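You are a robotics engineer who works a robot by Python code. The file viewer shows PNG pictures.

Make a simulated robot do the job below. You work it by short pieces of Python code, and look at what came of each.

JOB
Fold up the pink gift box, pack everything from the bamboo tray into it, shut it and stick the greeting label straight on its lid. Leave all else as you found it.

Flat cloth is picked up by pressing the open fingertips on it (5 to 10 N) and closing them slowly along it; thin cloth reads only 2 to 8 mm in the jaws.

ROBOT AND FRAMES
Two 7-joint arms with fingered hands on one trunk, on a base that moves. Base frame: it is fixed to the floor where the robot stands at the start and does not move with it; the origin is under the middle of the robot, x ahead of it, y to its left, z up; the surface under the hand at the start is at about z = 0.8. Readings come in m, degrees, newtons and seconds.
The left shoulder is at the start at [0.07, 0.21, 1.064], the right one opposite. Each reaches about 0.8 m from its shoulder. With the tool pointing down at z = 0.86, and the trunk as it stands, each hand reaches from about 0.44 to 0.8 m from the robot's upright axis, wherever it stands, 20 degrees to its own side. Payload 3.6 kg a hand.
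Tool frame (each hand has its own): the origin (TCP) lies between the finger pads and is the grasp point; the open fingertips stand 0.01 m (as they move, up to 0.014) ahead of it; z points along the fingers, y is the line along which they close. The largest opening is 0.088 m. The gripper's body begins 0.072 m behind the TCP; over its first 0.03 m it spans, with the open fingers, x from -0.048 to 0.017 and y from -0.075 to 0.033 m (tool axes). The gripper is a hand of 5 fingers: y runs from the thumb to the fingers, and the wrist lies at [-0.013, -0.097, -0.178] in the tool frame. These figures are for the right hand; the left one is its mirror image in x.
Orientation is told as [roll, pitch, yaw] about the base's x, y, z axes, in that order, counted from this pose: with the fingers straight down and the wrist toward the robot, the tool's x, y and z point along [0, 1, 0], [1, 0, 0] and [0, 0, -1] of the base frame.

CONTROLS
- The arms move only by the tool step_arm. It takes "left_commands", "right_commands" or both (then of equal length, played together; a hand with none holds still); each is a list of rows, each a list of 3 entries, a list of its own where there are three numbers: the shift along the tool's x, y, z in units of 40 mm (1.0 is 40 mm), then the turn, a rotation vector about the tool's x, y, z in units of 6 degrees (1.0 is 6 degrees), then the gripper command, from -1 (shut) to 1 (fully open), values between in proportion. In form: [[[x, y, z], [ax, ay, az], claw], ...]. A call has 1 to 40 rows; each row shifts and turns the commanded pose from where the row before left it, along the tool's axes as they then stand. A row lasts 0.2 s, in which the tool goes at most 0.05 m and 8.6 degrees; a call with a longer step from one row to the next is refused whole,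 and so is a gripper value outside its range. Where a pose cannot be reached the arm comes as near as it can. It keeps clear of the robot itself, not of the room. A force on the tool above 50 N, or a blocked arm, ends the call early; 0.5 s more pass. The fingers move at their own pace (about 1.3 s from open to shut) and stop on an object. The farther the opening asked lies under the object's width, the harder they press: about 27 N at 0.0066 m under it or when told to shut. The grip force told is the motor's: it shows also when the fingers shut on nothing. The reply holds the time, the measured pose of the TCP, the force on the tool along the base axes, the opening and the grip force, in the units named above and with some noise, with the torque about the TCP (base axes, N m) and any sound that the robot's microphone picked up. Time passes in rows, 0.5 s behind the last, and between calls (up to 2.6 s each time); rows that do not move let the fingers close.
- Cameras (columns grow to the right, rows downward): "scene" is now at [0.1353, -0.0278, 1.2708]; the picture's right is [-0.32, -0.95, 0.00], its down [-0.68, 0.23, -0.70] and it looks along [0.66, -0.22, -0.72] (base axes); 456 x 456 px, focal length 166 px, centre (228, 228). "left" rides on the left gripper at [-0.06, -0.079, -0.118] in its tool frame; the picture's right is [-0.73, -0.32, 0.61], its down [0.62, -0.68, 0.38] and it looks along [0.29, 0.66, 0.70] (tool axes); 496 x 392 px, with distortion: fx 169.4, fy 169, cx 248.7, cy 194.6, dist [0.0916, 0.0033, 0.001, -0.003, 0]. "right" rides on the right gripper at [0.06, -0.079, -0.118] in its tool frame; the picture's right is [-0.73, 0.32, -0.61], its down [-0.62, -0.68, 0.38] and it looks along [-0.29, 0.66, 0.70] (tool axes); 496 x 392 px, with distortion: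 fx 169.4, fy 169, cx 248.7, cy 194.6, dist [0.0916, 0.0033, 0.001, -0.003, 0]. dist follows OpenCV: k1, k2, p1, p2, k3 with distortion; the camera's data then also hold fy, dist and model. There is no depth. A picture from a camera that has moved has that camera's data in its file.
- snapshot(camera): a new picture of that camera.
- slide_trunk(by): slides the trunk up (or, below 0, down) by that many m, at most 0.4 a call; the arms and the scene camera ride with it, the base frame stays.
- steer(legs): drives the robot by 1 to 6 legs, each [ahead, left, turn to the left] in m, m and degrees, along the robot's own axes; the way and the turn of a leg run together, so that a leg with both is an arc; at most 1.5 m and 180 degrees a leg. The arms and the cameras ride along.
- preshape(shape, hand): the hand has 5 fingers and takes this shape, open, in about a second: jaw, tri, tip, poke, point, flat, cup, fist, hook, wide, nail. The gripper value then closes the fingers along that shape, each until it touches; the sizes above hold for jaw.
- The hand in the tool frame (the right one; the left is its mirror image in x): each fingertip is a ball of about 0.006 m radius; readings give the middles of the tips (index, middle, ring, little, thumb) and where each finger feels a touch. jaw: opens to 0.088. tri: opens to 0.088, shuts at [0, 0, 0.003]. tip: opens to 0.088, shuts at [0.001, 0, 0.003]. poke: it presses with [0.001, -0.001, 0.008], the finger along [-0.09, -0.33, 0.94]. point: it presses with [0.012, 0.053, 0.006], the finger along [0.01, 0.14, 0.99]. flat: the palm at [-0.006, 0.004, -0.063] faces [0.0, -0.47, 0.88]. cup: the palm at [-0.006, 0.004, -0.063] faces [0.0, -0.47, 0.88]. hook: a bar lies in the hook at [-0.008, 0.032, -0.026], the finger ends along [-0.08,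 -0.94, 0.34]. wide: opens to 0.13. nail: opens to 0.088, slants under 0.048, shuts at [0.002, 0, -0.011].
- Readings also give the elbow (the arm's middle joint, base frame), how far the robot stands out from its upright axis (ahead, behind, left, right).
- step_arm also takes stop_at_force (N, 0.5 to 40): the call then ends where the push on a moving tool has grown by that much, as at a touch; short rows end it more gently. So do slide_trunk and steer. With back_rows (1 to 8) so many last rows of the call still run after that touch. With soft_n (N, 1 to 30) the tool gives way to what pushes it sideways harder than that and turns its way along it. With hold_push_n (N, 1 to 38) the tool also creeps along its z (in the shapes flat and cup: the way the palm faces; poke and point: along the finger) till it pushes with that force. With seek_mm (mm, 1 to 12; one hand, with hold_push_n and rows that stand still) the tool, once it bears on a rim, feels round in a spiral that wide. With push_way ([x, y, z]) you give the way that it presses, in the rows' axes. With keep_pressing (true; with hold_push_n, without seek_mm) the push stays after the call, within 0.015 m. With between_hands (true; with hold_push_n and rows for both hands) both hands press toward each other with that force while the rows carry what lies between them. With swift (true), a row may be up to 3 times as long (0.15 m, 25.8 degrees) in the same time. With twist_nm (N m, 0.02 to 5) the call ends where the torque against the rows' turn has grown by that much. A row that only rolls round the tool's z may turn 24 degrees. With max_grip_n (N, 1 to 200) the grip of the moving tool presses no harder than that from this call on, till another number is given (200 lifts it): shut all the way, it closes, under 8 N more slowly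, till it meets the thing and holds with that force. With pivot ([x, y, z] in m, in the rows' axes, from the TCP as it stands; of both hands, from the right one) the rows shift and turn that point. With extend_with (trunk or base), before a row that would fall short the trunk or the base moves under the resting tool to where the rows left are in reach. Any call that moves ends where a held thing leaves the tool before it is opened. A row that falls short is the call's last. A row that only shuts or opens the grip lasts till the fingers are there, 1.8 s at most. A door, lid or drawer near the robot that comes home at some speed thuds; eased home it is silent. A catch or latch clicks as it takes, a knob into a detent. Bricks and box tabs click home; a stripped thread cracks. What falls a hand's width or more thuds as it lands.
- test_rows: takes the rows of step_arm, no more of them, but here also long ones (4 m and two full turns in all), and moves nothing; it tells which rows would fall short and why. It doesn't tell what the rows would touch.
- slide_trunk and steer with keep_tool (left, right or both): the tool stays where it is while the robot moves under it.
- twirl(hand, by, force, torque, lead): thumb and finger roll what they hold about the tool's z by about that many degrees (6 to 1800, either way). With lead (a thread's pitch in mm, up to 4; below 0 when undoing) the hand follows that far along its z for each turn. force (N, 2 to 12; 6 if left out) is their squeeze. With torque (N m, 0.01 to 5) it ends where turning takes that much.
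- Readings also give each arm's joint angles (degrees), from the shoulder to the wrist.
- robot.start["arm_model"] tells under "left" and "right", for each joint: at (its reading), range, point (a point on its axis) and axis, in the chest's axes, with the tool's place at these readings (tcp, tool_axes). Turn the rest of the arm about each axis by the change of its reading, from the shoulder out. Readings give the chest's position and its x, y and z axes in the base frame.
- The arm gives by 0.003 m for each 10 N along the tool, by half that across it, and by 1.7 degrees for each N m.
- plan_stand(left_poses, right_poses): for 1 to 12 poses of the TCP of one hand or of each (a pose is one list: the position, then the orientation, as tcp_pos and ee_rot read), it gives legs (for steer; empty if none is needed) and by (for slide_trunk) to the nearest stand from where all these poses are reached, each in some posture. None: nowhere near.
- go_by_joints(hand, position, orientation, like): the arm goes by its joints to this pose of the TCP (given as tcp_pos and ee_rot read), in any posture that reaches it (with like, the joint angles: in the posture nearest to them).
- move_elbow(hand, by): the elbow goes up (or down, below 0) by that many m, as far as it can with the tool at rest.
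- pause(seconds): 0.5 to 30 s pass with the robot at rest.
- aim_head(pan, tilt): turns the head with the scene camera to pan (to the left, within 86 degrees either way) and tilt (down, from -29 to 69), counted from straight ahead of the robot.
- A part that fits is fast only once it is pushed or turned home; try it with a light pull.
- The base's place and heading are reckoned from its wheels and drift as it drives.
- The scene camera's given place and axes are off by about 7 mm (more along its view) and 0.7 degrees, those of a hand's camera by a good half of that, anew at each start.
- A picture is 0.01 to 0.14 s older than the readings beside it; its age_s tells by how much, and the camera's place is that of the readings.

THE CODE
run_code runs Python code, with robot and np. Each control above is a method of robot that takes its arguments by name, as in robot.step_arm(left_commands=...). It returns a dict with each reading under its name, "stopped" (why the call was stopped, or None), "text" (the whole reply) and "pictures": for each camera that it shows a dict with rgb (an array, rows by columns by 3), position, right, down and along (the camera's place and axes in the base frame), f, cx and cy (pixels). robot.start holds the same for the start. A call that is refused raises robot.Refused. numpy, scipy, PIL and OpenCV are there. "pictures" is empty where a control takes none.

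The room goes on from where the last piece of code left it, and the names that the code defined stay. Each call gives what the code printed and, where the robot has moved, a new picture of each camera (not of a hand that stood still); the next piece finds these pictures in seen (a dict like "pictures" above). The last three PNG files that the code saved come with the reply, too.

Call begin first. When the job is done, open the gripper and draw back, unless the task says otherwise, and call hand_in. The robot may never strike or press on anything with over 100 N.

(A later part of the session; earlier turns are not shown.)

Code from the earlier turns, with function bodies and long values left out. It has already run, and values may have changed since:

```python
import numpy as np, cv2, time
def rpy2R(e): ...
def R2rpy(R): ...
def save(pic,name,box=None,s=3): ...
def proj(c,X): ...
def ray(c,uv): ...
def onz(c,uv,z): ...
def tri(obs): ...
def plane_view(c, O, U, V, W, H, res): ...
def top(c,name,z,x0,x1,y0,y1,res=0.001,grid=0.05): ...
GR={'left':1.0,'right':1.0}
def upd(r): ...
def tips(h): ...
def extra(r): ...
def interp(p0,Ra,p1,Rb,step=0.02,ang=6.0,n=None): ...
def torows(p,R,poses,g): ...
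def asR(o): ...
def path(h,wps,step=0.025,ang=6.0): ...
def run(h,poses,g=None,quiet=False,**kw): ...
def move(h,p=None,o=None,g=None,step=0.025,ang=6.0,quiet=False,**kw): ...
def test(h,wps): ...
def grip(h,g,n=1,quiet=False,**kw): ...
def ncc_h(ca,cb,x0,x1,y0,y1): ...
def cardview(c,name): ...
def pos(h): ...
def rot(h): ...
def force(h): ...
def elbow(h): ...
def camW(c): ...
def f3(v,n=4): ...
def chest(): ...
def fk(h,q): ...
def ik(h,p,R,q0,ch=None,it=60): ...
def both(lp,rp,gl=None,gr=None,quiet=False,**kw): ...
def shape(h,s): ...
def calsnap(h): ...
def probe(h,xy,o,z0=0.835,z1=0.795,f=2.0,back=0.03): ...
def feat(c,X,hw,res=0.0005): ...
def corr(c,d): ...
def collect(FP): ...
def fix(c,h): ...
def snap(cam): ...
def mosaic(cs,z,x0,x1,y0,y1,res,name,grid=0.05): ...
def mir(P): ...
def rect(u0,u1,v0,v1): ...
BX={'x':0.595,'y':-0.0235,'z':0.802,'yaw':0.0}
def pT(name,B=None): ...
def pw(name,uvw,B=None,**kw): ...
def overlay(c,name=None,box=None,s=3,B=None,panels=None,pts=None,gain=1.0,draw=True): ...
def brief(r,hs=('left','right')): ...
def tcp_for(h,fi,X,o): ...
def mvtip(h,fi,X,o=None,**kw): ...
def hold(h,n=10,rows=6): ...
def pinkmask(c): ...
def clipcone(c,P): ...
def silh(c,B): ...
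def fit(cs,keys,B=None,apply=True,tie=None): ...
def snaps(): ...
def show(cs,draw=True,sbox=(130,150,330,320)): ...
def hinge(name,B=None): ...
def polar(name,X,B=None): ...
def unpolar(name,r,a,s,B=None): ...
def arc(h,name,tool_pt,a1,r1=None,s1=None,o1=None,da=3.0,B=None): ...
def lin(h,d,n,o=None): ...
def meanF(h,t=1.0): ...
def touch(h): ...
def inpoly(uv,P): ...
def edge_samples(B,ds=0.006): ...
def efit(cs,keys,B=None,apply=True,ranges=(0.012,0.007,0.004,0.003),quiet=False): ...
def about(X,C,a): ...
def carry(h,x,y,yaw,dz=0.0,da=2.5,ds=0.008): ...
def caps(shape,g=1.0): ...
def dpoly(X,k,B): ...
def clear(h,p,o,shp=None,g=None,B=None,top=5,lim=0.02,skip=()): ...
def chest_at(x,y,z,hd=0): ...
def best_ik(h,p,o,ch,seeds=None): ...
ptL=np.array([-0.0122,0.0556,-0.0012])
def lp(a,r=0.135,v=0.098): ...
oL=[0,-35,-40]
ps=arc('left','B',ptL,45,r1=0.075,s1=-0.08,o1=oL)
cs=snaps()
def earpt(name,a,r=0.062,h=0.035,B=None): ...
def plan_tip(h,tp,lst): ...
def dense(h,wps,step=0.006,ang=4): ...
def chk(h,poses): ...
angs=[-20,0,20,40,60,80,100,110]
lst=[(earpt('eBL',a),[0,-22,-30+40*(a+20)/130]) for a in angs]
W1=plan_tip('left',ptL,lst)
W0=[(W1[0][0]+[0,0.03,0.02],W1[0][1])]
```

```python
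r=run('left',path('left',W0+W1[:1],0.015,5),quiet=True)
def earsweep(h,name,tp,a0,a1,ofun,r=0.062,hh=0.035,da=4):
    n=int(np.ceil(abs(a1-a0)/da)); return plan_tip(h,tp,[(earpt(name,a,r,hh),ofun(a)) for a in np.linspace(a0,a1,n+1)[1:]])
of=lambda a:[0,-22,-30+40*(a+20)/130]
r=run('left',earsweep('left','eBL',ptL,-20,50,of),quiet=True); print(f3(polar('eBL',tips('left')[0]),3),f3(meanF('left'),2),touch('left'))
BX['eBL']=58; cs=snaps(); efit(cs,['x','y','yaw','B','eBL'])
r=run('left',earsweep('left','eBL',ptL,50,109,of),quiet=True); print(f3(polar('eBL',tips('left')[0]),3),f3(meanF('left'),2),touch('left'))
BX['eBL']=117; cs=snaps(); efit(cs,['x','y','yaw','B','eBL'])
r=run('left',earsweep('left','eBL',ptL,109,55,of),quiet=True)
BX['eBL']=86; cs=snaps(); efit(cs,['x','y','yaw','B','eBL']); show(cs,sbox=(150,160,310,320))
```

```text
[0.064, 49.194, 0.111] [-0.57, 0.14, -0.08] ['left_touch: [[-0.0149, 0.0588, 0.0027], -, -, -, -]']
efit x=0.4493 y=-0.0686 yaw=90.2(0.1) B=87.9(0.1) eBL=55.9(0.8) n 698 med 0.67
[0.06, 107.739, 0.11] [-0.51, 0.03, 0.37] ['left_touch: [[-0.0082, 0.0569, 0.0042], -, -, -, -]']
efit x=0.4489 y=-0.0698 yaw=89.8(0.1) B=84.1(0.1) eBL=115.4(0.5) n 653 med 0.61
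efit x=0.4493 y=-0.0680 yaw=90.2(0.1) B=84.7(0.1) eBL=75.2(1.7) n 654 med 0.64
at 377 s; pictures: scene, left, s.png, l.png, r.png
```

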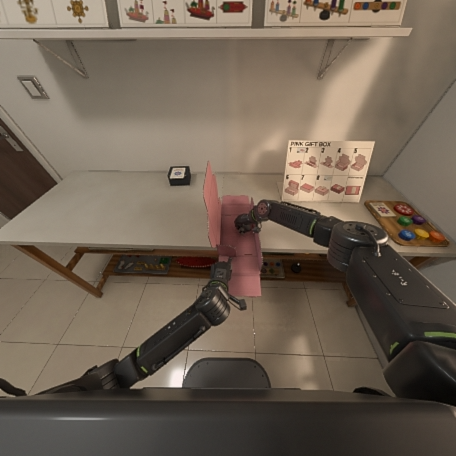

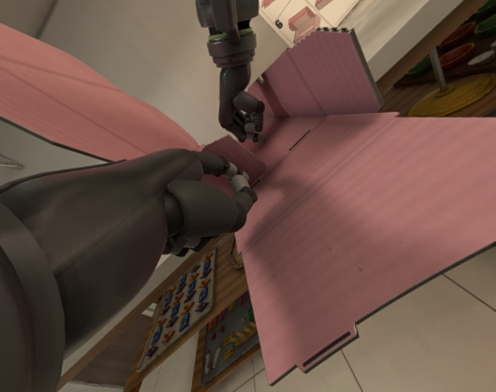

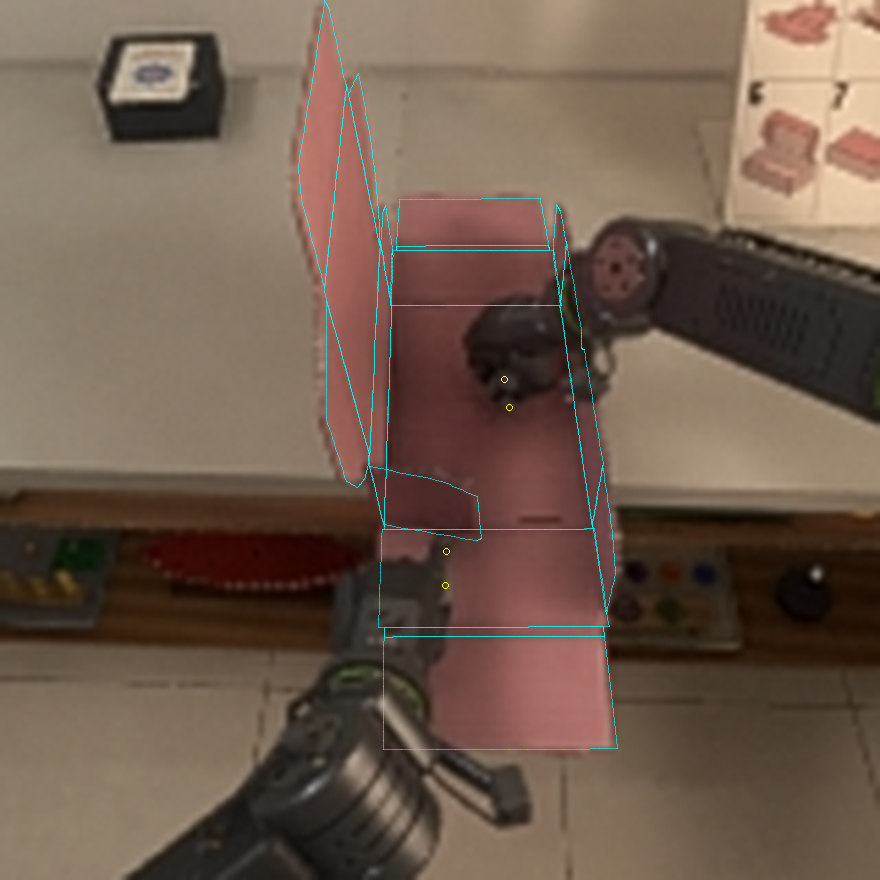

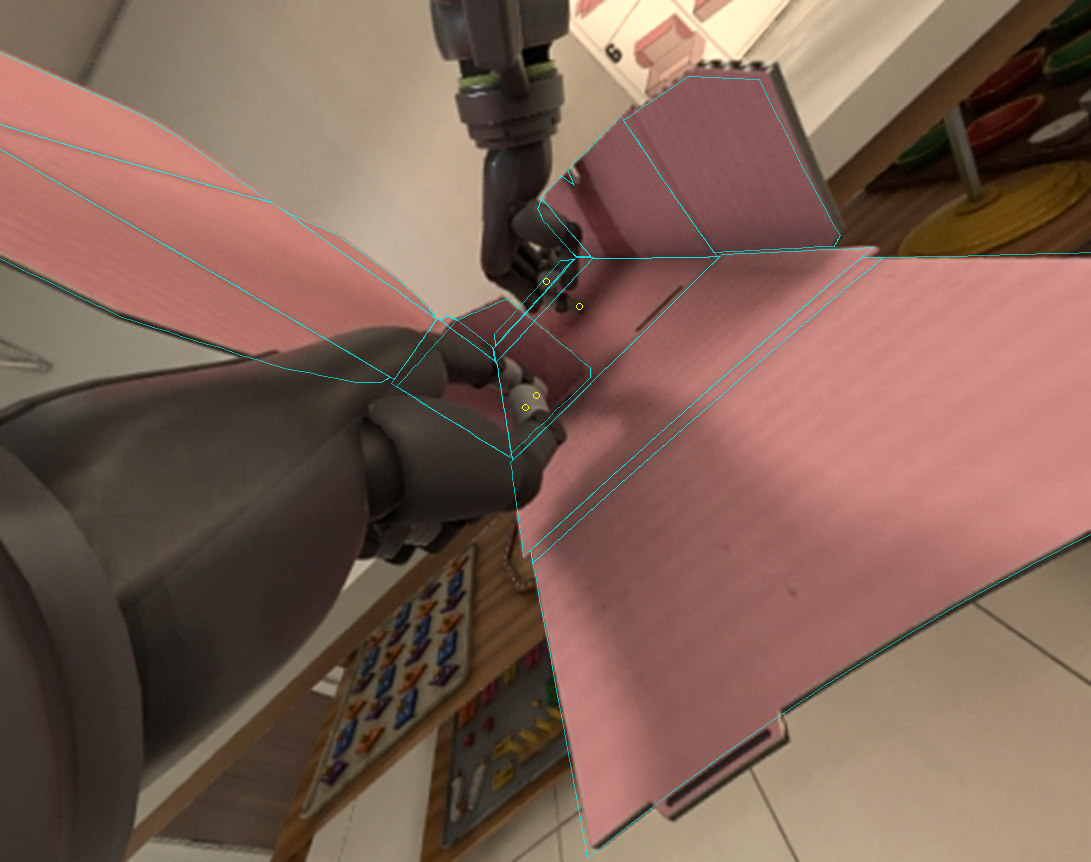

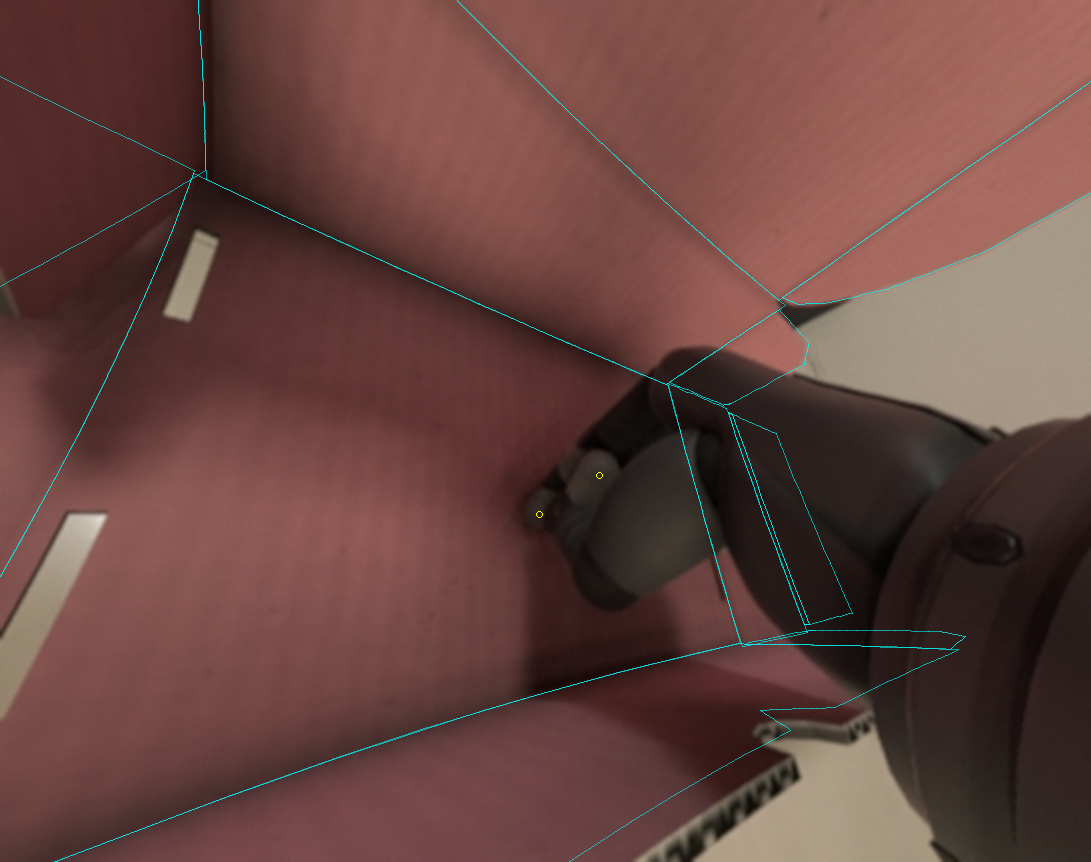

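```python
BX['eBL']=85
o=[0,-30,-35]
lst=[(earpt('eBL',10,0.105,0.06),[0,-25,-5]),(pw('base',[0.125,0.2,0.065]),[0,-28,-25]),(pw('base',[0.115,0.09,0.065]),o)]
W=plan_tip('left',ptL,lst)
ps=path('left',W,0.015,5); print([clear('left',p,o_,top=1) for p,o_ in ps])
r=run('left',ps,quiet=True)
cs=snaps(); efit(cs,['x','y','yaw','B','eBL'])
r=run('left',arc('left','B',ptL,85,r1=0.068,da=2),quiet=True); print(f3(polar('B',tips('left')[0]),3),f3(meanF('left'),2),touch('left'))
BX['B']=92; cs=snaps(); efit(cs,['x','y','yaw','B','eBL'])
r=run('left',arc('left','B',ptL,62,r1=0.075,da=1.5),quiet=True)
BX['B']=87; cs=snaps(); efit(cs,['x','y','yaw','B','eBL'])
upd(robot.pause(seconds=10)); cs=snaps(); efit(cs,['x','y','yaw','B','eBL']); show(cs[:2],sbox=(150,160,310,320))
```

```text
[[], [], [], [], [], [], [], [], [], [], [], [], [], [], [], [], [], [], [], []]
efit x=0.4490 y=-0.0671 yaw=89.9(0.1) B=84.6(0.1) eBL=80.9(1.1) n 660 med 0.52
[0.064, 84.177, -0.091] [-0.08, 0.62, -0.33] ['left_touch: [[-0.0158, 0.0569, 0.0043], -, -, -, -]']
efit x=0.4488 y=-0.0673 yaw=89.9(0.1) B=91.6(0.1) eBL=80.4(1.1) n 618 med 0.58
efit x=0.4490 y=-0.0671 yaw=89.9(0.1) B=89.0(0.1) eBL=80.8(0.9) n 649 med 0.55
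efit x=0.4490 y=-0.0672 yaw=89.9(0.1) B=89.0(0.1) eBL=80.8(0.9) n 659 med 0.53
at 399 s; pictures: scene, left, s.png, l.png
```

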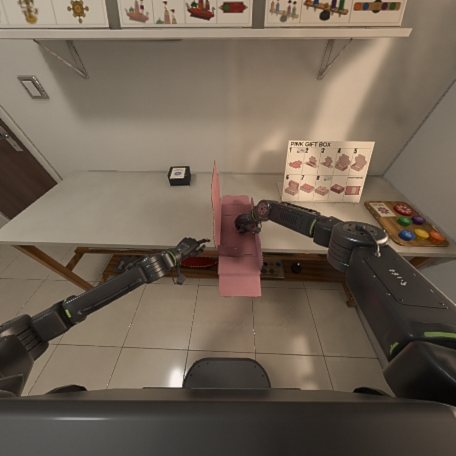

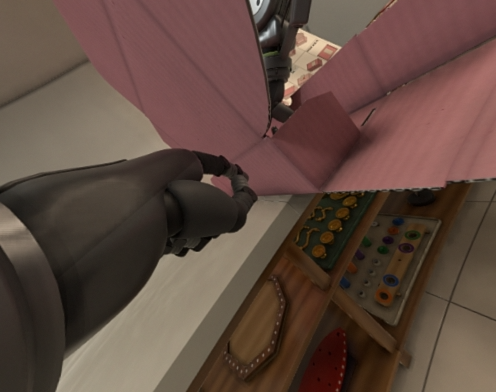

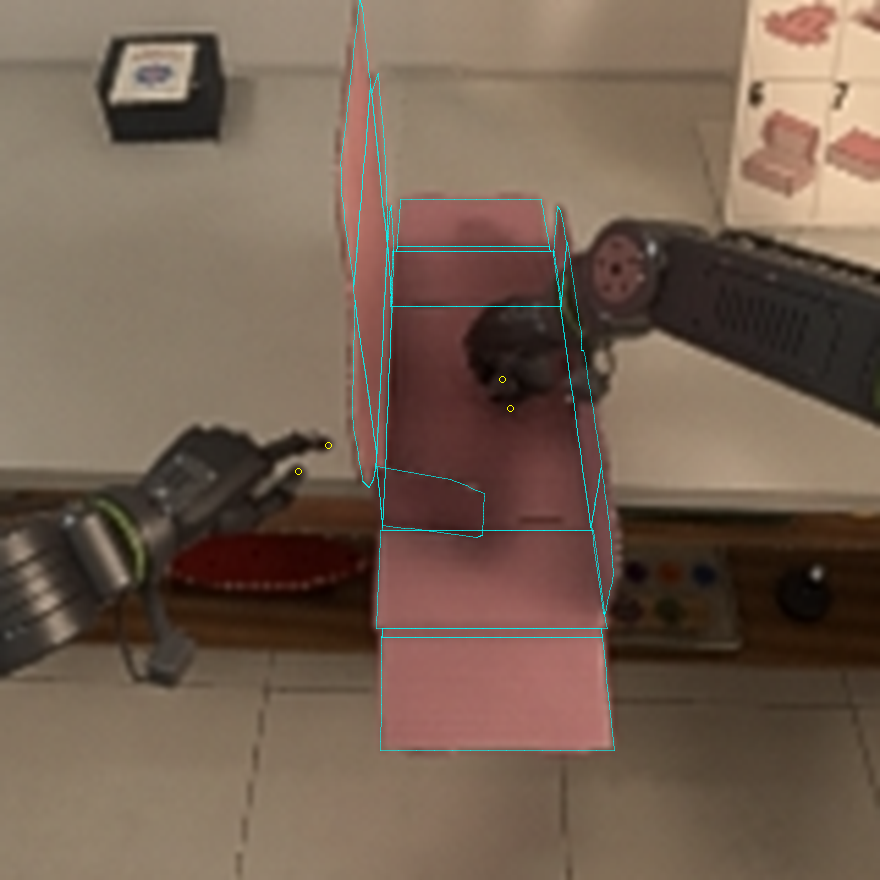

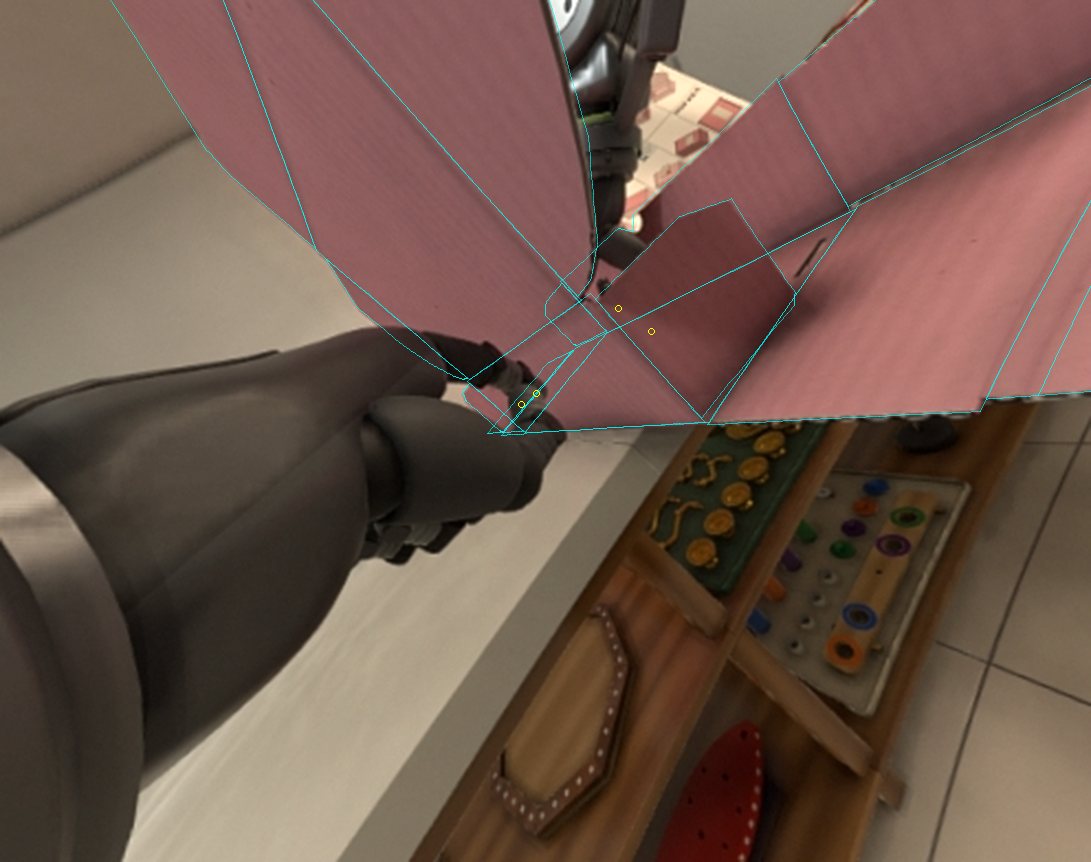

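```python
BX['eBL']=83
lst=[(pw('base',[0.125,0.2,0.065]),[0,-28,-25]),(earpt('eBL',20,0.09,0.05),[0,-25,-10]),(earpt('eBL',55),of(55))]
r=run('left',path('left',plan_tip('left',ptL,lst),0.015,5),quiet=True)
r=run('left',earsweep('left','eBL',ptL,55,114,of),quiet=True); print(f3(polar('eBL',tips('left')[0]),3))
r=run('left',earsweep('left','eBL',ptL,114,55,of),quiet=True)
BX.update(eBL=88,B=86); cs=snaps(); efit(cs,['x','y','yaw','B','eBL','F'])
of2=lambda a:[0,-22,5-20*(a+20)/135]
angs=[-20,0,20,40,60,80,100,115]
W1=plan_tip('left',ptL,[(earpt('eFL',a),of2(a)) for a in angs])
for a,(p,o) in zip(angs,W1): print(a,clear('left',p,o,B=dict(eFL=max(0,a+8))))
W0=plan_tip('left',ptL,[(pw('base',[0.0,0.225,0.04]),[0,-22,0]),(pw('base',[-0.102,0.225,0.04]),of2(-20))])
print([clear('left',p,o,top=1) for p,o in path('left',W0+W1[:1],0.015,10)])
chk('left',path('left',W0+W1,0.02,10))
```

```text
[0.062, 111.836, 0.11]
efit x=0.4510 y=-0.0676 yaw=90.1(0.1) B=85.9(0.1) eBL=86.1(0.3) F=89.6(0.3) n 675 med 0.58
-20 [(9, 'f0_0', 'eFL')]
0 [(-3, 'f0_1', 'eFL')]
20 [(-2, 'f0_1', 'eFL')]
40 [(-1, 'f0_1', 'eFL')]
60 [(-1, 'f0_1', 'eFL')]
80 [(0, 'f0_1', 'eFL'), (13, 'f0_1', 'eBL')]
100 [(1, 'f0_1', 'eFL'), (7, 'f0_0', 'eBL')]
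115 [(-6, 'f2_0', 'eBL'), (1, 'f0_1', 'eFL')]
[[], [], [], [], [], [], [], [], [], [], [], [], [], [], [], [(13, 'f0_1', 'eFL')], [(10, 'f0_1', 'eFL')], [(9, 'f0_0', 'eFL')]]
left hand would fall short: row 9, 10 (row 9: the arm would meet the robot's body; short by 0.011 m and 1.0 degrees; another posture of the arm reaches the last pose; with extend_with the robot looks for a place from which the rows are in reach)
at 411 s; pictures: scene, left
```

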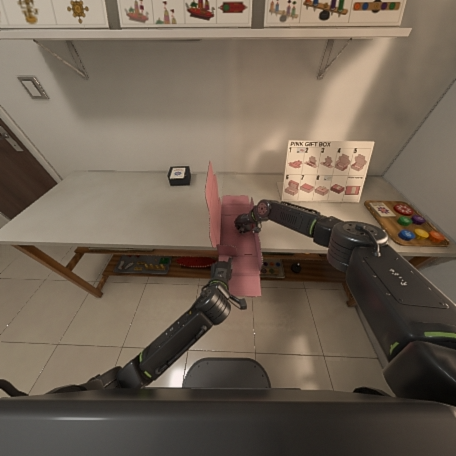

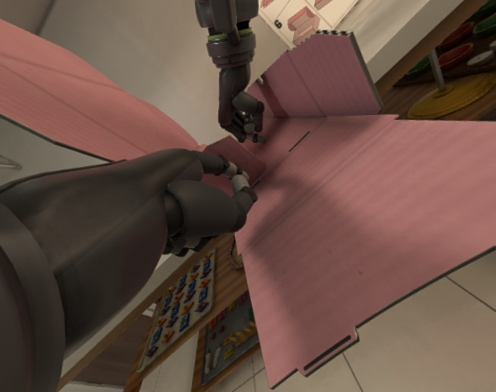

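```python
for pit,y0,y1,hh in ((-5,-8,-15,0.05),(0,-10,-10,0.052),(-12,-3,-8,0.048),(-22,-2,-5,0.045)):
    of2=lambda a:[0,pit,y0+(y1-y0)*(a+20)/135]
    W1=plan_tip('left',ptL,[(earpt('eFL',a,0.064,hh),of2(a)) for a in angs])
    print(pit,[clear('left',p,o,B=dict(eFL=max(0,a+8)),top=1) for a,(p,o) in zip(angs,W1)])
    W0=plan_tip('left',ptL,[(pw('base',[0.0,0.225,0.05]),[0,-22,0]),(pw('base',[-0.102,0.225,hh]),of2(-20))])
    chk('left',path('left',W0+W1,0.02,10))
```

```text
-5 [[(8, 'f0_1', 'eFL')], [(-4, 'f0_1', 'eFL')], [(-2, 'f0_1', 'eFL')], [(-1, 'f0_1', 'eFL')], [(0, 'f0_1', 'eFL')], [(1, 'f0_1', 'eFL')], [(1, 'f0_1', 'eFL')], [(1, 'f2_0', 'eBL')]]
left hand would fall short: row 8, 9, 10, 11, 12 (row 8: the arm would meet the robot's body; short by 0.018 m and 4.0 degrees; another posture of the arm reaches the last pose; with extend_with the robot looks for a place from which the rows are in reach)
0 [[(8, 'f0_1', 'eFL')], [(-3, 'f0_1', 'eFL')], [(-2, 'f0_1', 'eFL')], [(-1, 'f0_1', 'eFL')], [(0, 'f0_1', 'eFL')], [(1, 'f0_1', 'eFL')], [(2, 'f0_1', 'eFL')], [(2, 'f0_1', 'eFL')]]
left hand would fall short: row 7, 8, 9, 10, 11, 12 (row 7: the arm would meet the robot's body; short by 0.012 m and 3.0 degrees; another posture of the arm reaches the last pose; with extend_with the robot looks for a place from which the rows are in reach)
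-12 [[(9, 'f0_1', 'eFL')], [(-3, 'f0_1', 'eFL')], [(-2, 'f0_1', 'eFL')], [(-1, 'f0_1', 'eFL')], [(0, 'f0_1', 'eFL')], [(1, 'f0_1', 'eFL')], [(1, 'f0_1', 'eFL')], [(-3, 'f2_0', 'eBL')]]
left hand would fall short: row 8, 9, 10, 11, 12 (row 8: the arm would meet the robot's body; short by 0.012 m and 1.0 degrees; another posture of the arm reaches the last pose; with extend_with the robot looks for a place from which the rows are in reach)
-22 [[(9, 'f0_1', 'eFL')], [(-3, 'f0_1', 'eFL')], [(-2, 'f0_1', 'eFL')], [(-1, 'f0_1', 'eFL')], [(0, 'f0_1', 'eFL')], [(1, 'f0_1', 'eFL')], [(1, 'f0_1', 'eFL')], [(0, 'f1_0', 'eBL')]]
every row is in reach
at 411 s; pictures: scene
```

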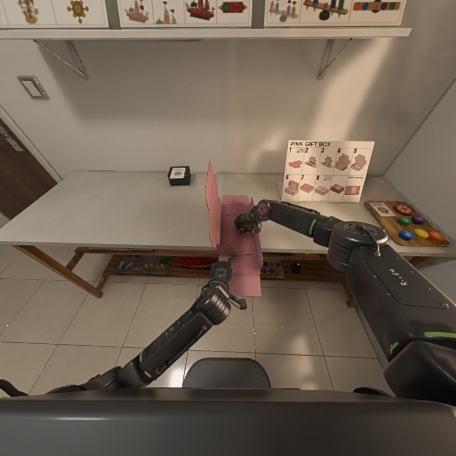

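```python
r=run('left',path('left',W0,0.015,5)); r=run('left',path('left',W1[:1],0.008,5),quiet=True)
r=run('left',earsweep('left','eFL',ptL,-20,60,of2,0.063,0.045),quiet=True); print(f3(polar('eFL',tips('left')[0]),3),f3(meanF('left'),2),touch('left'),r['stopped'])
r=run('left',earsweep('left','eFL',ptL,60,113,of2,0.058,0.048),quiet=True); print(f3(polar('eFL',tips('left')[0]),3),f3(meanF('left'),2),touch('left'))
r=run('left',earsweep('left','eFL',ptL,113,55,of2,0.058,0.048),quiet=True)
r=mvtip('left',0,pw('base',[0.03,0.24,0.09]),[0,-20,-15],quiet=True)
BX.update(eFL=87); cs=snaps(); efit(cs,['x','y','yaw','B','eBL','F','eFL']); show(cs,sbox=(150,160,310,320))
```

```text
L p [0.1755, -0.1533, 0.8259] r [-0.1, -22.0, -2.0] F [-0.1, -0.5, -0.7] gap 0.0805 q [2, -7, -67, 102, -53, -80, 60] el [-0.09, 0.13, 0.88]
   >> ['right_still pressing with: 14', 'right_touch: [[0.0055, -0.0093, 0.0049], -, -, -, -]']
[0.065, 59.012, -0.119] [-0.8, -0.4, 0.01] ['left_touch: [[-0.0088, 0.0578, 0.0049], -, -, -, -]'] None
[0.057, 110.828, -0.123] [-0.65, 0.18, 0.0] ['left_touch: [[-0.0147, 0.0571, 0.0052], -, -, -, -]']
efit x=0.4461 y=-0.0682 yaw=90.3(0.1) B=86.2(0.1) eBL=88.6(0.4) F=89.1(0.3) eFL=86.7(0.5) n 698 med 0.66
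at 431 s; pictures: scene, left, s.png, l.png, r.png
```

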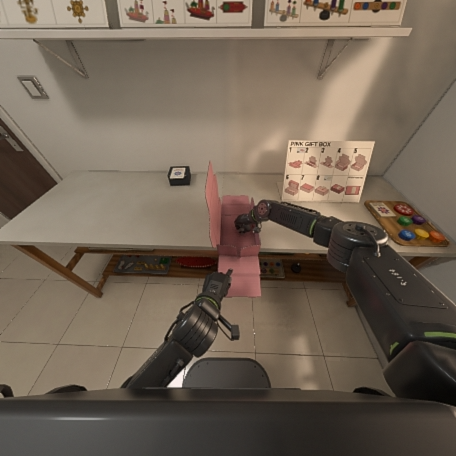

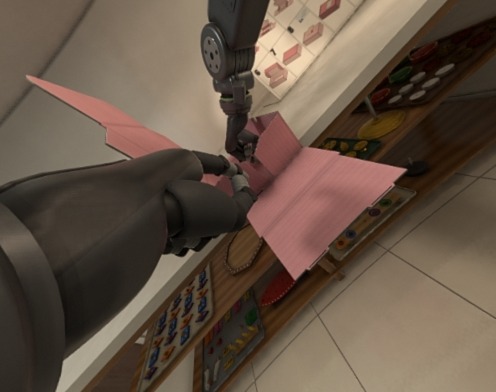

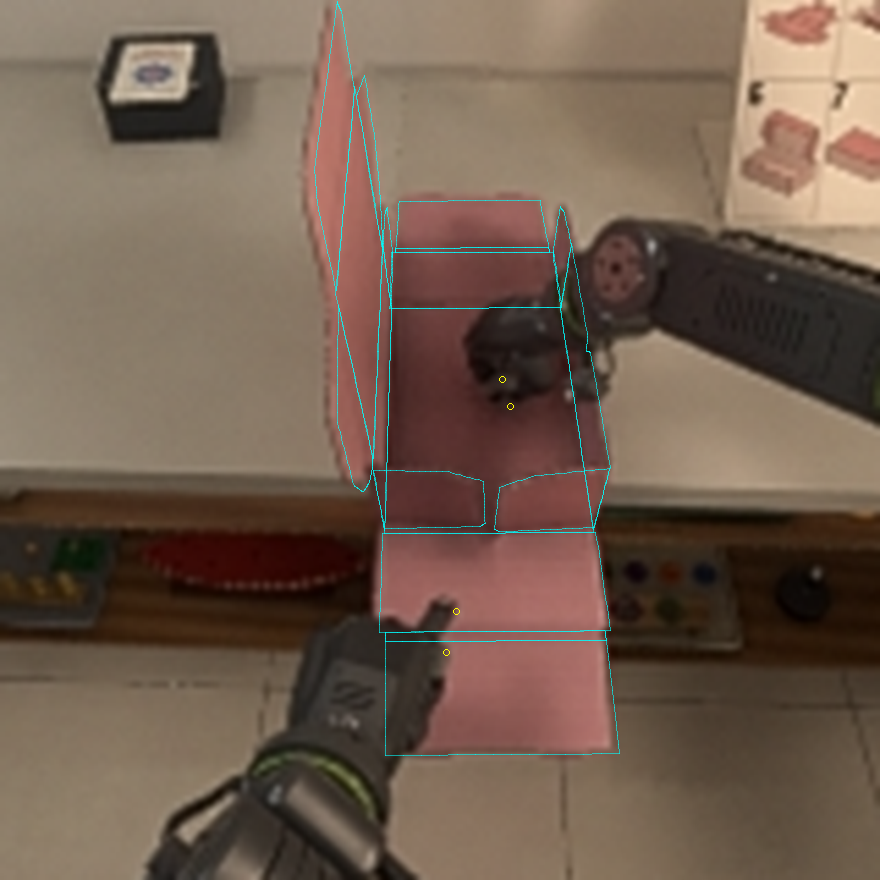

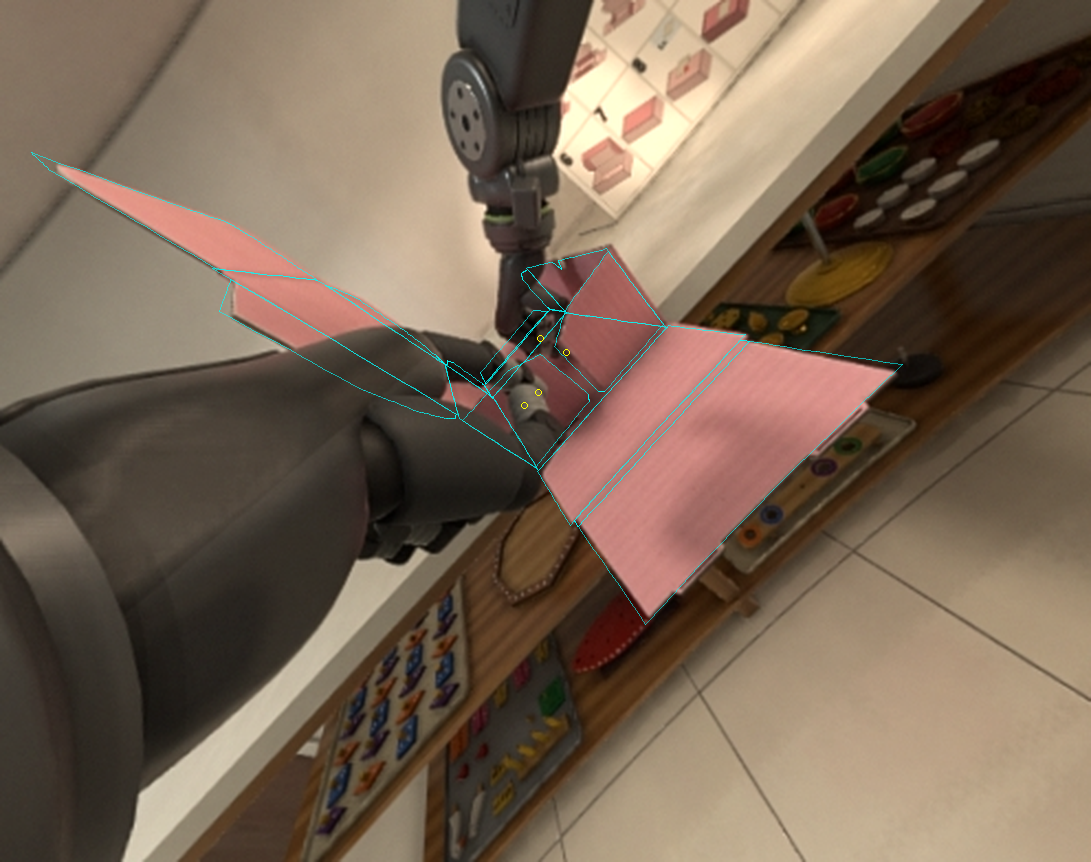

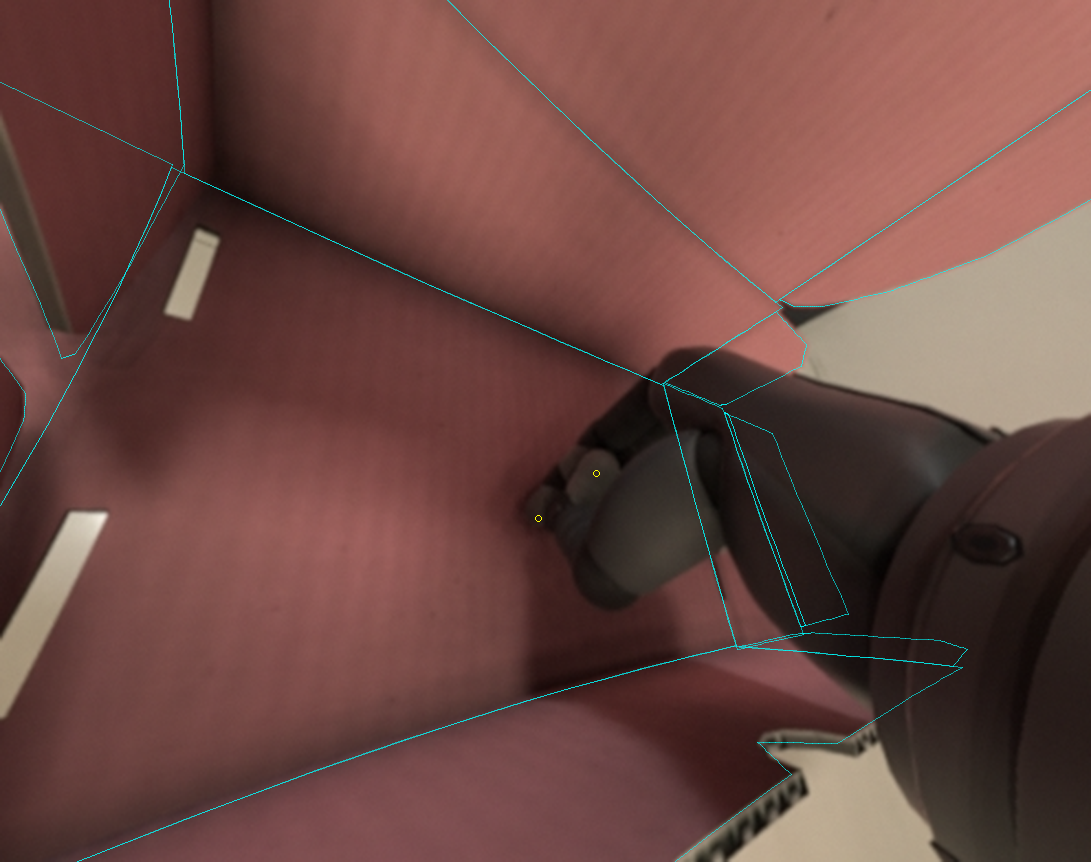

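```python
s6=open('lib6.py').read()
s6=s6.replace("""        def W(b,UV=UV):
            X=np.zeros((len(UV),3))
            for k in PAN:
                m=names==k
                if m.any(): X[m]=pw(k,UV[m],b)
            return X
        X=W(B); X2=W(B,UV+TT*0.001); obs=[]
        for c,(lg,a,pk,mx) in zip(cs,ims):
""","""        def W(b,UV=UV,c=None):
            X=np.zeros((len(UV),3))
            for k in PAN:
                m=names==k
                if m.any():
                    R,t=pT(k,b); X[m]=UV[m]@R[:,:2].T+t+R[:,2]*side[c['name'],id(c),k]
            return X
        side={}
        for c in cs:
            for k in PAN:
                R,t=pT(k,B); side[c['name'],id(c),k]=0.0 if (c['position']-t)@R[:,2]>-0.0015 else -0.003
        obs=[]
        for c,(lg,a,pk,mx) in zip(cs,ims):
            X=W(B,UV,c); X2=W(B,UV+TT*0.001,c)
""").replace("b=dict(B); b.update(zip(keys,x0+v*sc)); Y=W(b)","b=dict(B); b.update(zip(keys,x0+v*sc))").replace("((proj(c,Y[I])-Q)*n)","((proj(c,W(b,UV,c)[I])-Q)*n)")
open('lib6.py','w').write(s6); exec(s6)
BX['x']=0.45; efit(cs,['x','y','yaw','B','lid','eBL','F','eFL'])
def sidept(name,a,r,u):
    p,ax,d,n=hinge(name); R,t=pT('base'); a=np.radians(a); return p+r*(np.cos(a)*d+np.sin(a)*n)+u*R[:,0]
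ofs=lambda a:[0,-58+20*max(a,0)/70,-35+20*max(a,0)/70]
us=lambda a:0.035-0.03*max(a,0)/70
lst=[(pw('base',[0.15,0.27,0.06]),[0,-35,-30]),(pw('base',[0.15,0.27,-0.04]),ofs(0)),(sidept('sL',-16,0.14,us(0)),ofs(0))]
W0=plan_tip('left',ptL,lst); W1=plan_tip('left',ptL,[(sidept('sL',a,0.138,us(a)),ofs(a)) for a in np.arange(-13,72,3.)])
print([clear('left',p,o,top=1) for p,o in path('left',W0,0.02,10)])
print([clear('left',p,o,top=2,B=dict(sL=max(0,a+5))) for a,(p,o) in list(zip(np.arange(-13,72,3.),W1))[::4]])
print(clear('right',pos('right'),rot('right'),B=dict(sL=77)))
chk('left',path('left',W0,0.03,10)+W1[::3])
```

```text
efit x=0.4463 y=-0.0682 yaw=90.3(0.1) B=85.9(0.5) lid=-1.0(0.7) eBL=88.4(0.4) F=89.2(0.3) eFL=86.6(0.5) n 712 med 0.65
[[], [], [], [], [], [], [], [], [], [], [], [], [], [], [], [], [], [(18, 'f0_0', 'iL')], [(17, 'f0_0', 'iL')]]
[[(10, 'f0_0', 'iL')], [(-6, 'f0_0', 'iL')], [(-2, 'f0_0', 'iL')], [(3, 'f0_0', 'iL')], [(4, 'f0_1', 'iL')], [(4, 'f0_1', 'iL')], [(4, 'f0_1', 'iL')], [(3, 'f0_1', 'iL')]]
[(-5, 'f0_1', 'base'), (-2, 'f0_1', 'table'), (18, 'flange', 'F')]
every row is in reach
at 431 s; pictures: scene
```

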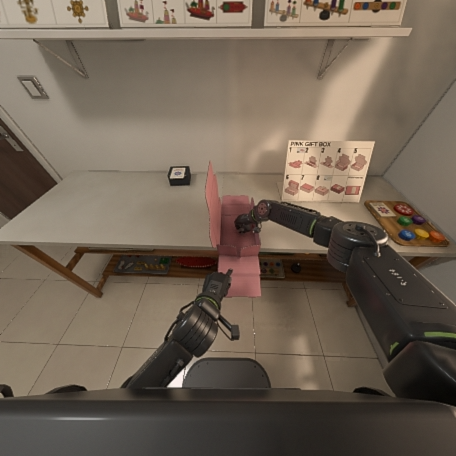

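```python
r=run('left',path('left',W0,0.02,6))
r=run('left',W1[:16],quiet=True); print(f3(polar('sL',tips('left')[0]),3),f3(meanF('left'),2),touch('left'),r['stopped'])
r=run('left',W1[16:],quiet=True); print(f3(polar('sL',tips('left')[0]),3),f3(meanF('left'),2),touch('left'),r['stopped'])
BX.update(sL=72,pL=3,iL=2); cs=snaps(); efit(cs,['x','y','yaw','B','F','sL','pL']); show(cs,sbox=(150,160,310,320))
```

```text
L p [0.1732, -0.0066, 0.7176] r [0.1, -58.0, -35.1] F [-0.5, 0.9, -0.2] gap 0.0807 q [-24, 4, -17, 86, -31, 37, 24] el [-0.22, 0.2, 0.89]
   >> ['right_still pressing with: 14', 'right_touch: [[0.0059, -0.009, 0.0041], -, -, -, -]']
[0.137, 29.613, 0.024] [-0.2, 0.07, -1.01] ['left_touch: [[-0.0082, 0.0585, -0.0032], -, -, -, -]'] None
[0.137, 71.457, 0.002] [-1.05, 0.15, -0.08] ['left_touch: [[-0.009, 0.0584, 0.0038], -, -, -, -]'] None
efit x=0.4502 y=-0.0677 yaw=90.4(0.1) B=85.1(0.1) F=87.1(0.3) sL=68.9(0.9) pL=5.6(1.8) n 589 med 0.58
at 444 s; pictures: scene, left, s.png, l.png, r.png
```

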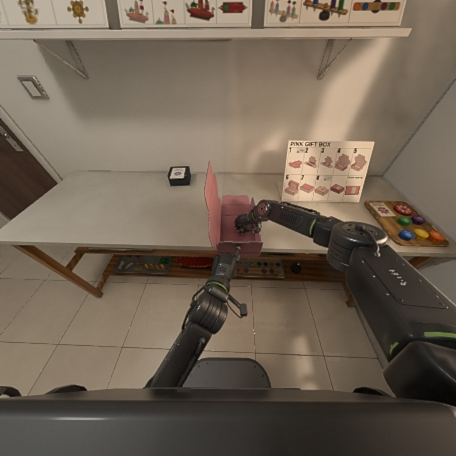

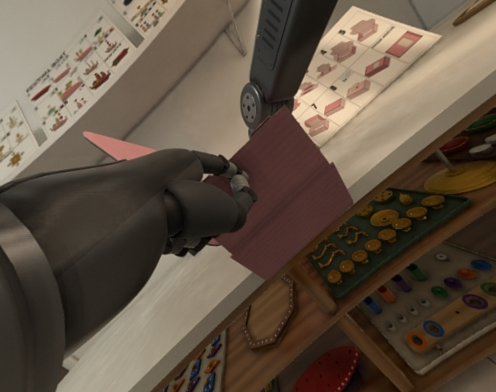

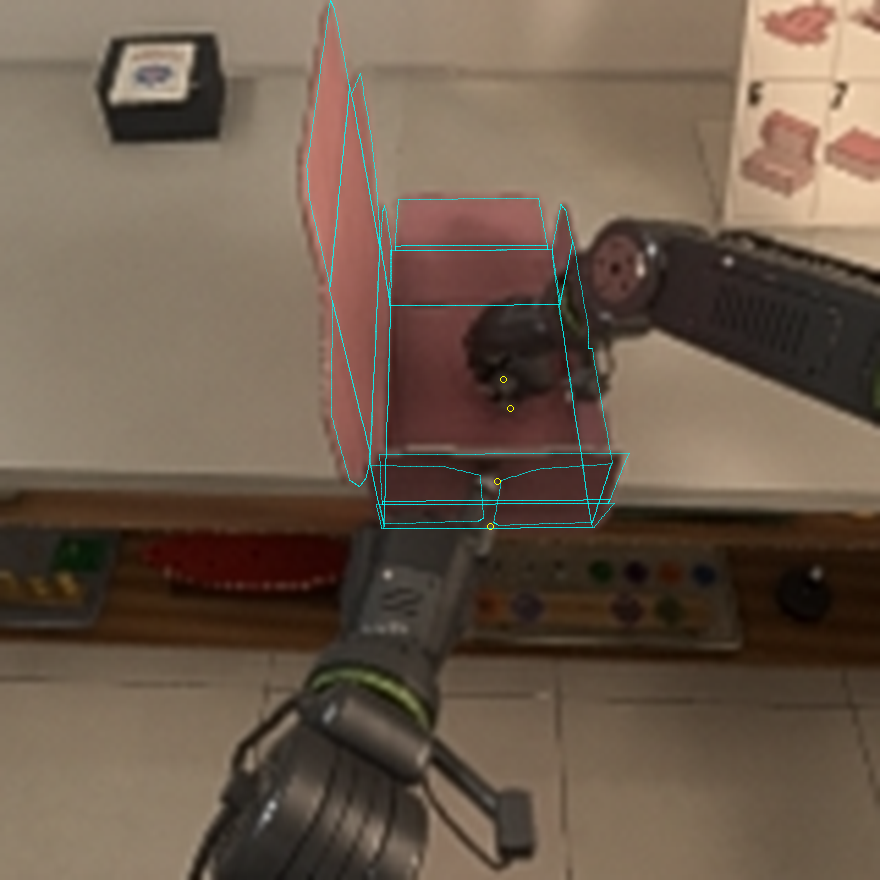

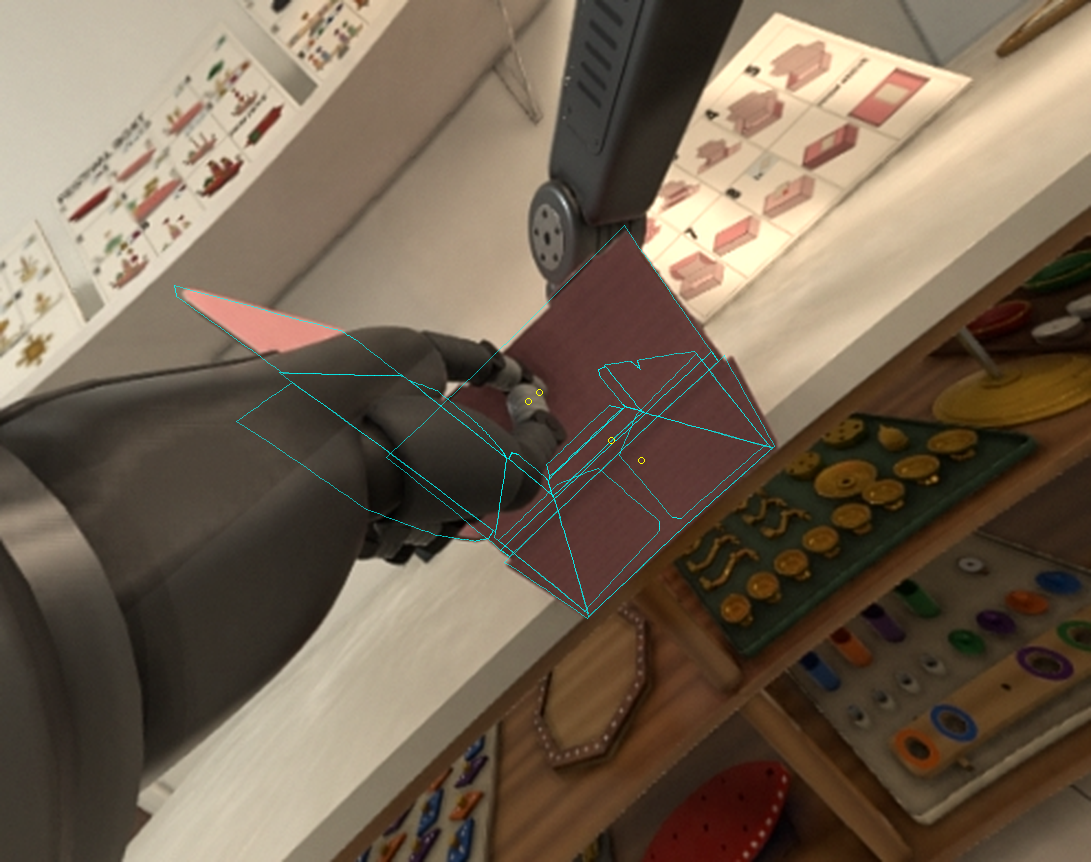

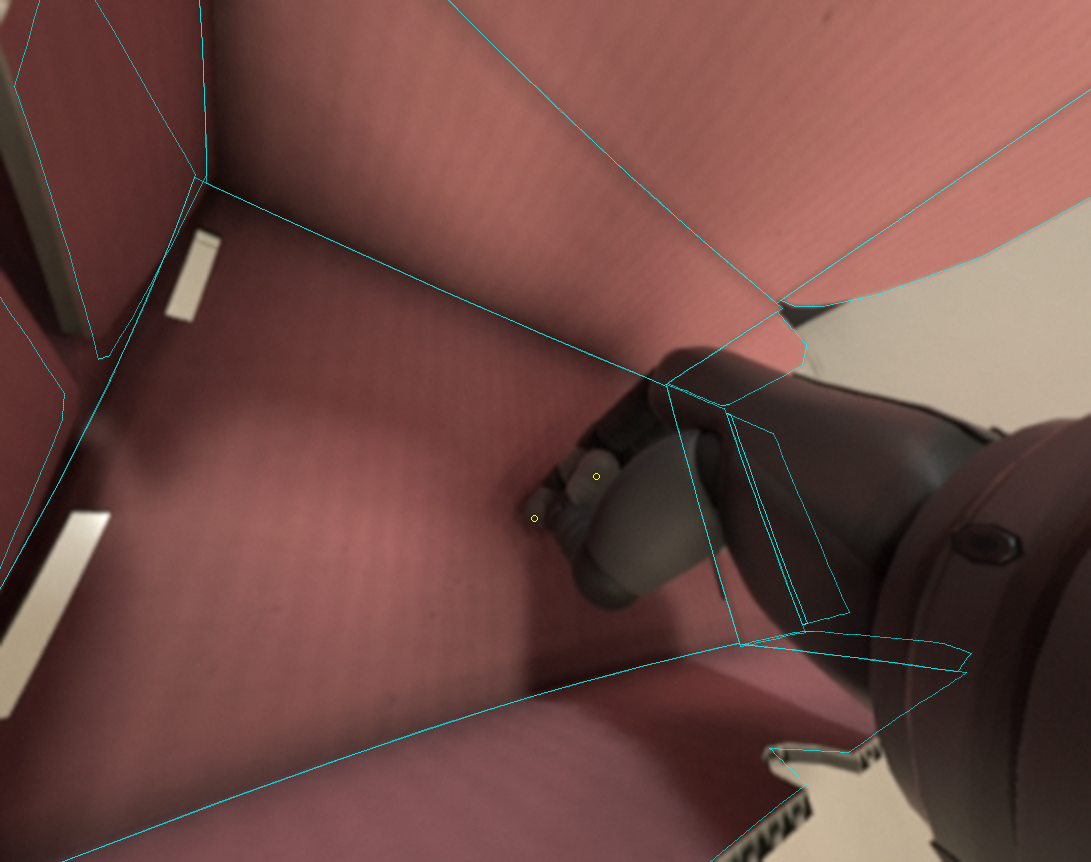

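```python
r=run('left',arc('left','sL',ptL,25,r1=0.15),quiet=True)
r=move('left',pos('left')+[-0.03,0.06,0.03],[0,-35,-15],quiet=True)
r=move('right',pos('right')+[0,0,0.03],None,quiet=True)
BX.update(sL=42,pL=0,iL=0); cs=snaps(); fit(cs,['sL']); efit(cs,['x','y','yaw','B','F','sL','pL'])
def jawpose(side,wf,zf,pitch,g,u):
    s=1 if side=='L' else -1; R,t=pT('base'); inw=-s*R[:,1]; yaw=np.degrees(np.arctan2(inw[1],inw[0]))
    Q=rpy2R([0,pitch,yaw]); half=0.006+0.044*(g+1)/2
    X=t+u*R[:,0]+s*0.1215*R[:,1]+wf*inw+[0,0,zf]
    return X-Q@np.array([0,half,0.003]),Q
def stroke(side,u,a0=28):
    out=[]
    for a in np.arange(a0,86.1,3.):
        out.append(('up',a+4,0,jawpose(side,-0.138*np.cos(np.radians(a)),0.138*np.sin(np.radians(a)),-40+7*(a-28)/58,1,u),1.0))
    for ph in np.arange(5,91,5.):
        f=ph/90; p=np.radians(ph); r=0.060+0.006*f
        out.append(('roll',90,ph,jawpose(side,r*np.sin(p)-0.009*np.cos(p),0.079+r*np.cos(p)+0.009*np.sin(p),-33+8*f,1,u),1.0))
    for ph in np.arange(96,181,6.):
        f=(ph-90)/90; p=np.radians(ph); r=0.059-0.022*f**0.8; pit=-25+18*f**0.8
        wf=0.007+r*np.sin(p)-0.009*np.cos(p); zf=0.079+r*np.cos(p)+0.009*np.sin(p)
        g=((wf+0.0095)/np.cos(np.radians(pit))/2-0.006)/0.022-1
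        out.append(('in',90,ph,jawpose(side,wf,zf,pit,g,u),g))
    return out
ST=stroke('L',-0.012)
for s in ST[::4]+ST[-1:]: print(s[0],s[1],s[2],round(s[4],2),f3(s[3][0],3),clear('left',*s[3],shp='jaw',g=s[4],B=dict(sL=s[1],pL=min(90,s[2]),iL=max(0,s[2]-90)),top=3,lim=0.012))
oH=[0,0,75]; pH=tcp_for('right',0,pw('base',[-0.005,-0.06,0.007]),oH)
print([clear('right',pH,oH,B=dict(sL=90,pL=a),skip=('base',)) for a in (45,70,90)])
keyp=[ST[i][3] for i in (0,19,37,44,-1)]
for x,y,z,hd in [(-0.1,-0.02,1.18,0),(-0.08,-0.1,1.18,0),(-0.08,-0.16,1.18,0),(-0.08,-0.1,1.18,15),(-0.1,-0.16,1.18,20),(-0.08,-0.16,1.24,15),(-0.1,-0.22,1.2,25)]:
    ch=chest_at(x,y,z,hd); print(x,y,z,hd,[int(best_ik('left',p,o,ch)[0]) for p,o in keyp],int(best_ik('right',pH,oH,ch)[0]))
```

```text
fit {'sL': 39.8} 13712 -> 13364
efit x=0.4493 y=-0.0673 yaw=90.1(0.1) B=85.1(0.1) F=87.6(0.3) sL=40.5(0.6) pL=1.8(1.2) n 662 med 0.6
up 32.0 0 1.0 [0.166, -0.08, 0.838] [(-6, 'f3_1', 'iL')]
up 44.0 0 1.0 [0.181, -0.08, 0.863] [(-2, 'f3_1', 'iL')]
up 56.0 0 1.0 [0.201, -0.08, 0.884] [(0, 'f0_1', 'iL')]
up 68.0 0 1.0 [0.225, -0.08, 0.9] [(0, 'f0_1', 'iL')]
up 80.0 0 1.0 [0.251, -0.08, 0.911] [(0, 'f0_1', 'iL')]
roll 90 5.0 1.0 [0.28, -0.08, 0.919] [(-1, 'f0_1', 'iL')]
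roll 90 25.0 1.0 [0.301, -0.08, 0.919] [(-1, 'f0_1', 'iL')]
roll 90 45.0 1.0 [0.321, -0.079, 0.911] [(-1, 'f1_1', 'iL')]
roll 90 65.0 1.0 [0.337, -0.079, 0.897] [(-1, 'f0_1', 'iL')]
roll 90 85.0 1.0 [0.346, -0.079, 0.878] [(-1, 'f1_1', 'iL')]
in 90 108.0 0.41 [0.352, -0.079, 0.864] [(-3, 'th2', 'eFL'), (-1, 'f0_1', 'iL'), (-1, 'th2', 'sL')]
in 90 132.0 0.08 [0.346, -0.079, 0.852] [(-3, 'th2', 'eFL'), (-1, 'f0_1', 'iL'), (-1, 'th2', 'sL')]
in 90 156.0 -0.31 [0.339, -0.079, 0.846] [(-3, 'th2', 'eFL'), (-1, 'f0_1', 'iL'), (-1, 'th2', 'sL')]
in 90 180.0 -0.69 [0.331, -0.079, 0.846] [(-3, 'f3_1', 'iL'), (-3, 'th2', 'eFL'), (-1, 'th2', 'sL')]
in 90 180.0 -0.69 [0.331, -0.079, 0.846] [(-3, 'f3_1', 'iL'), (-3, 'th2', 'eFL'), (-1, 'th2', 'sL')]
[[(4, 'f0_1', 'table'), (14, 'cam', 'iL')], [(4, 'f0_1', 'table'), (11, 'cam', 'iL')], [(4, 'f0_1', 'table')]]
-0.1 -0.02 1.18 0 [19, 14, 11, 3, 2] 32
-0.08 -0.1 1.18 0 [13, 5, 11, 1, 2] 33
-0.08 -0.16 1.18 0 [11, -1, 11, 2, 1] 22
-0.08 -0.1 1.18 15 [19, 12, 13, 5, 1] 45
-0.1 -0.16 1.18 20 [14, 11, 16, 7, 1] 46
-0.08 -0.16 1.24 15 [24, 14, 26, 17, 7] 45
-0.1 -0.22 1.2 25 [15, 12, 22, 14, 9] 47
at 450 s; pictures: scene, right, left
```

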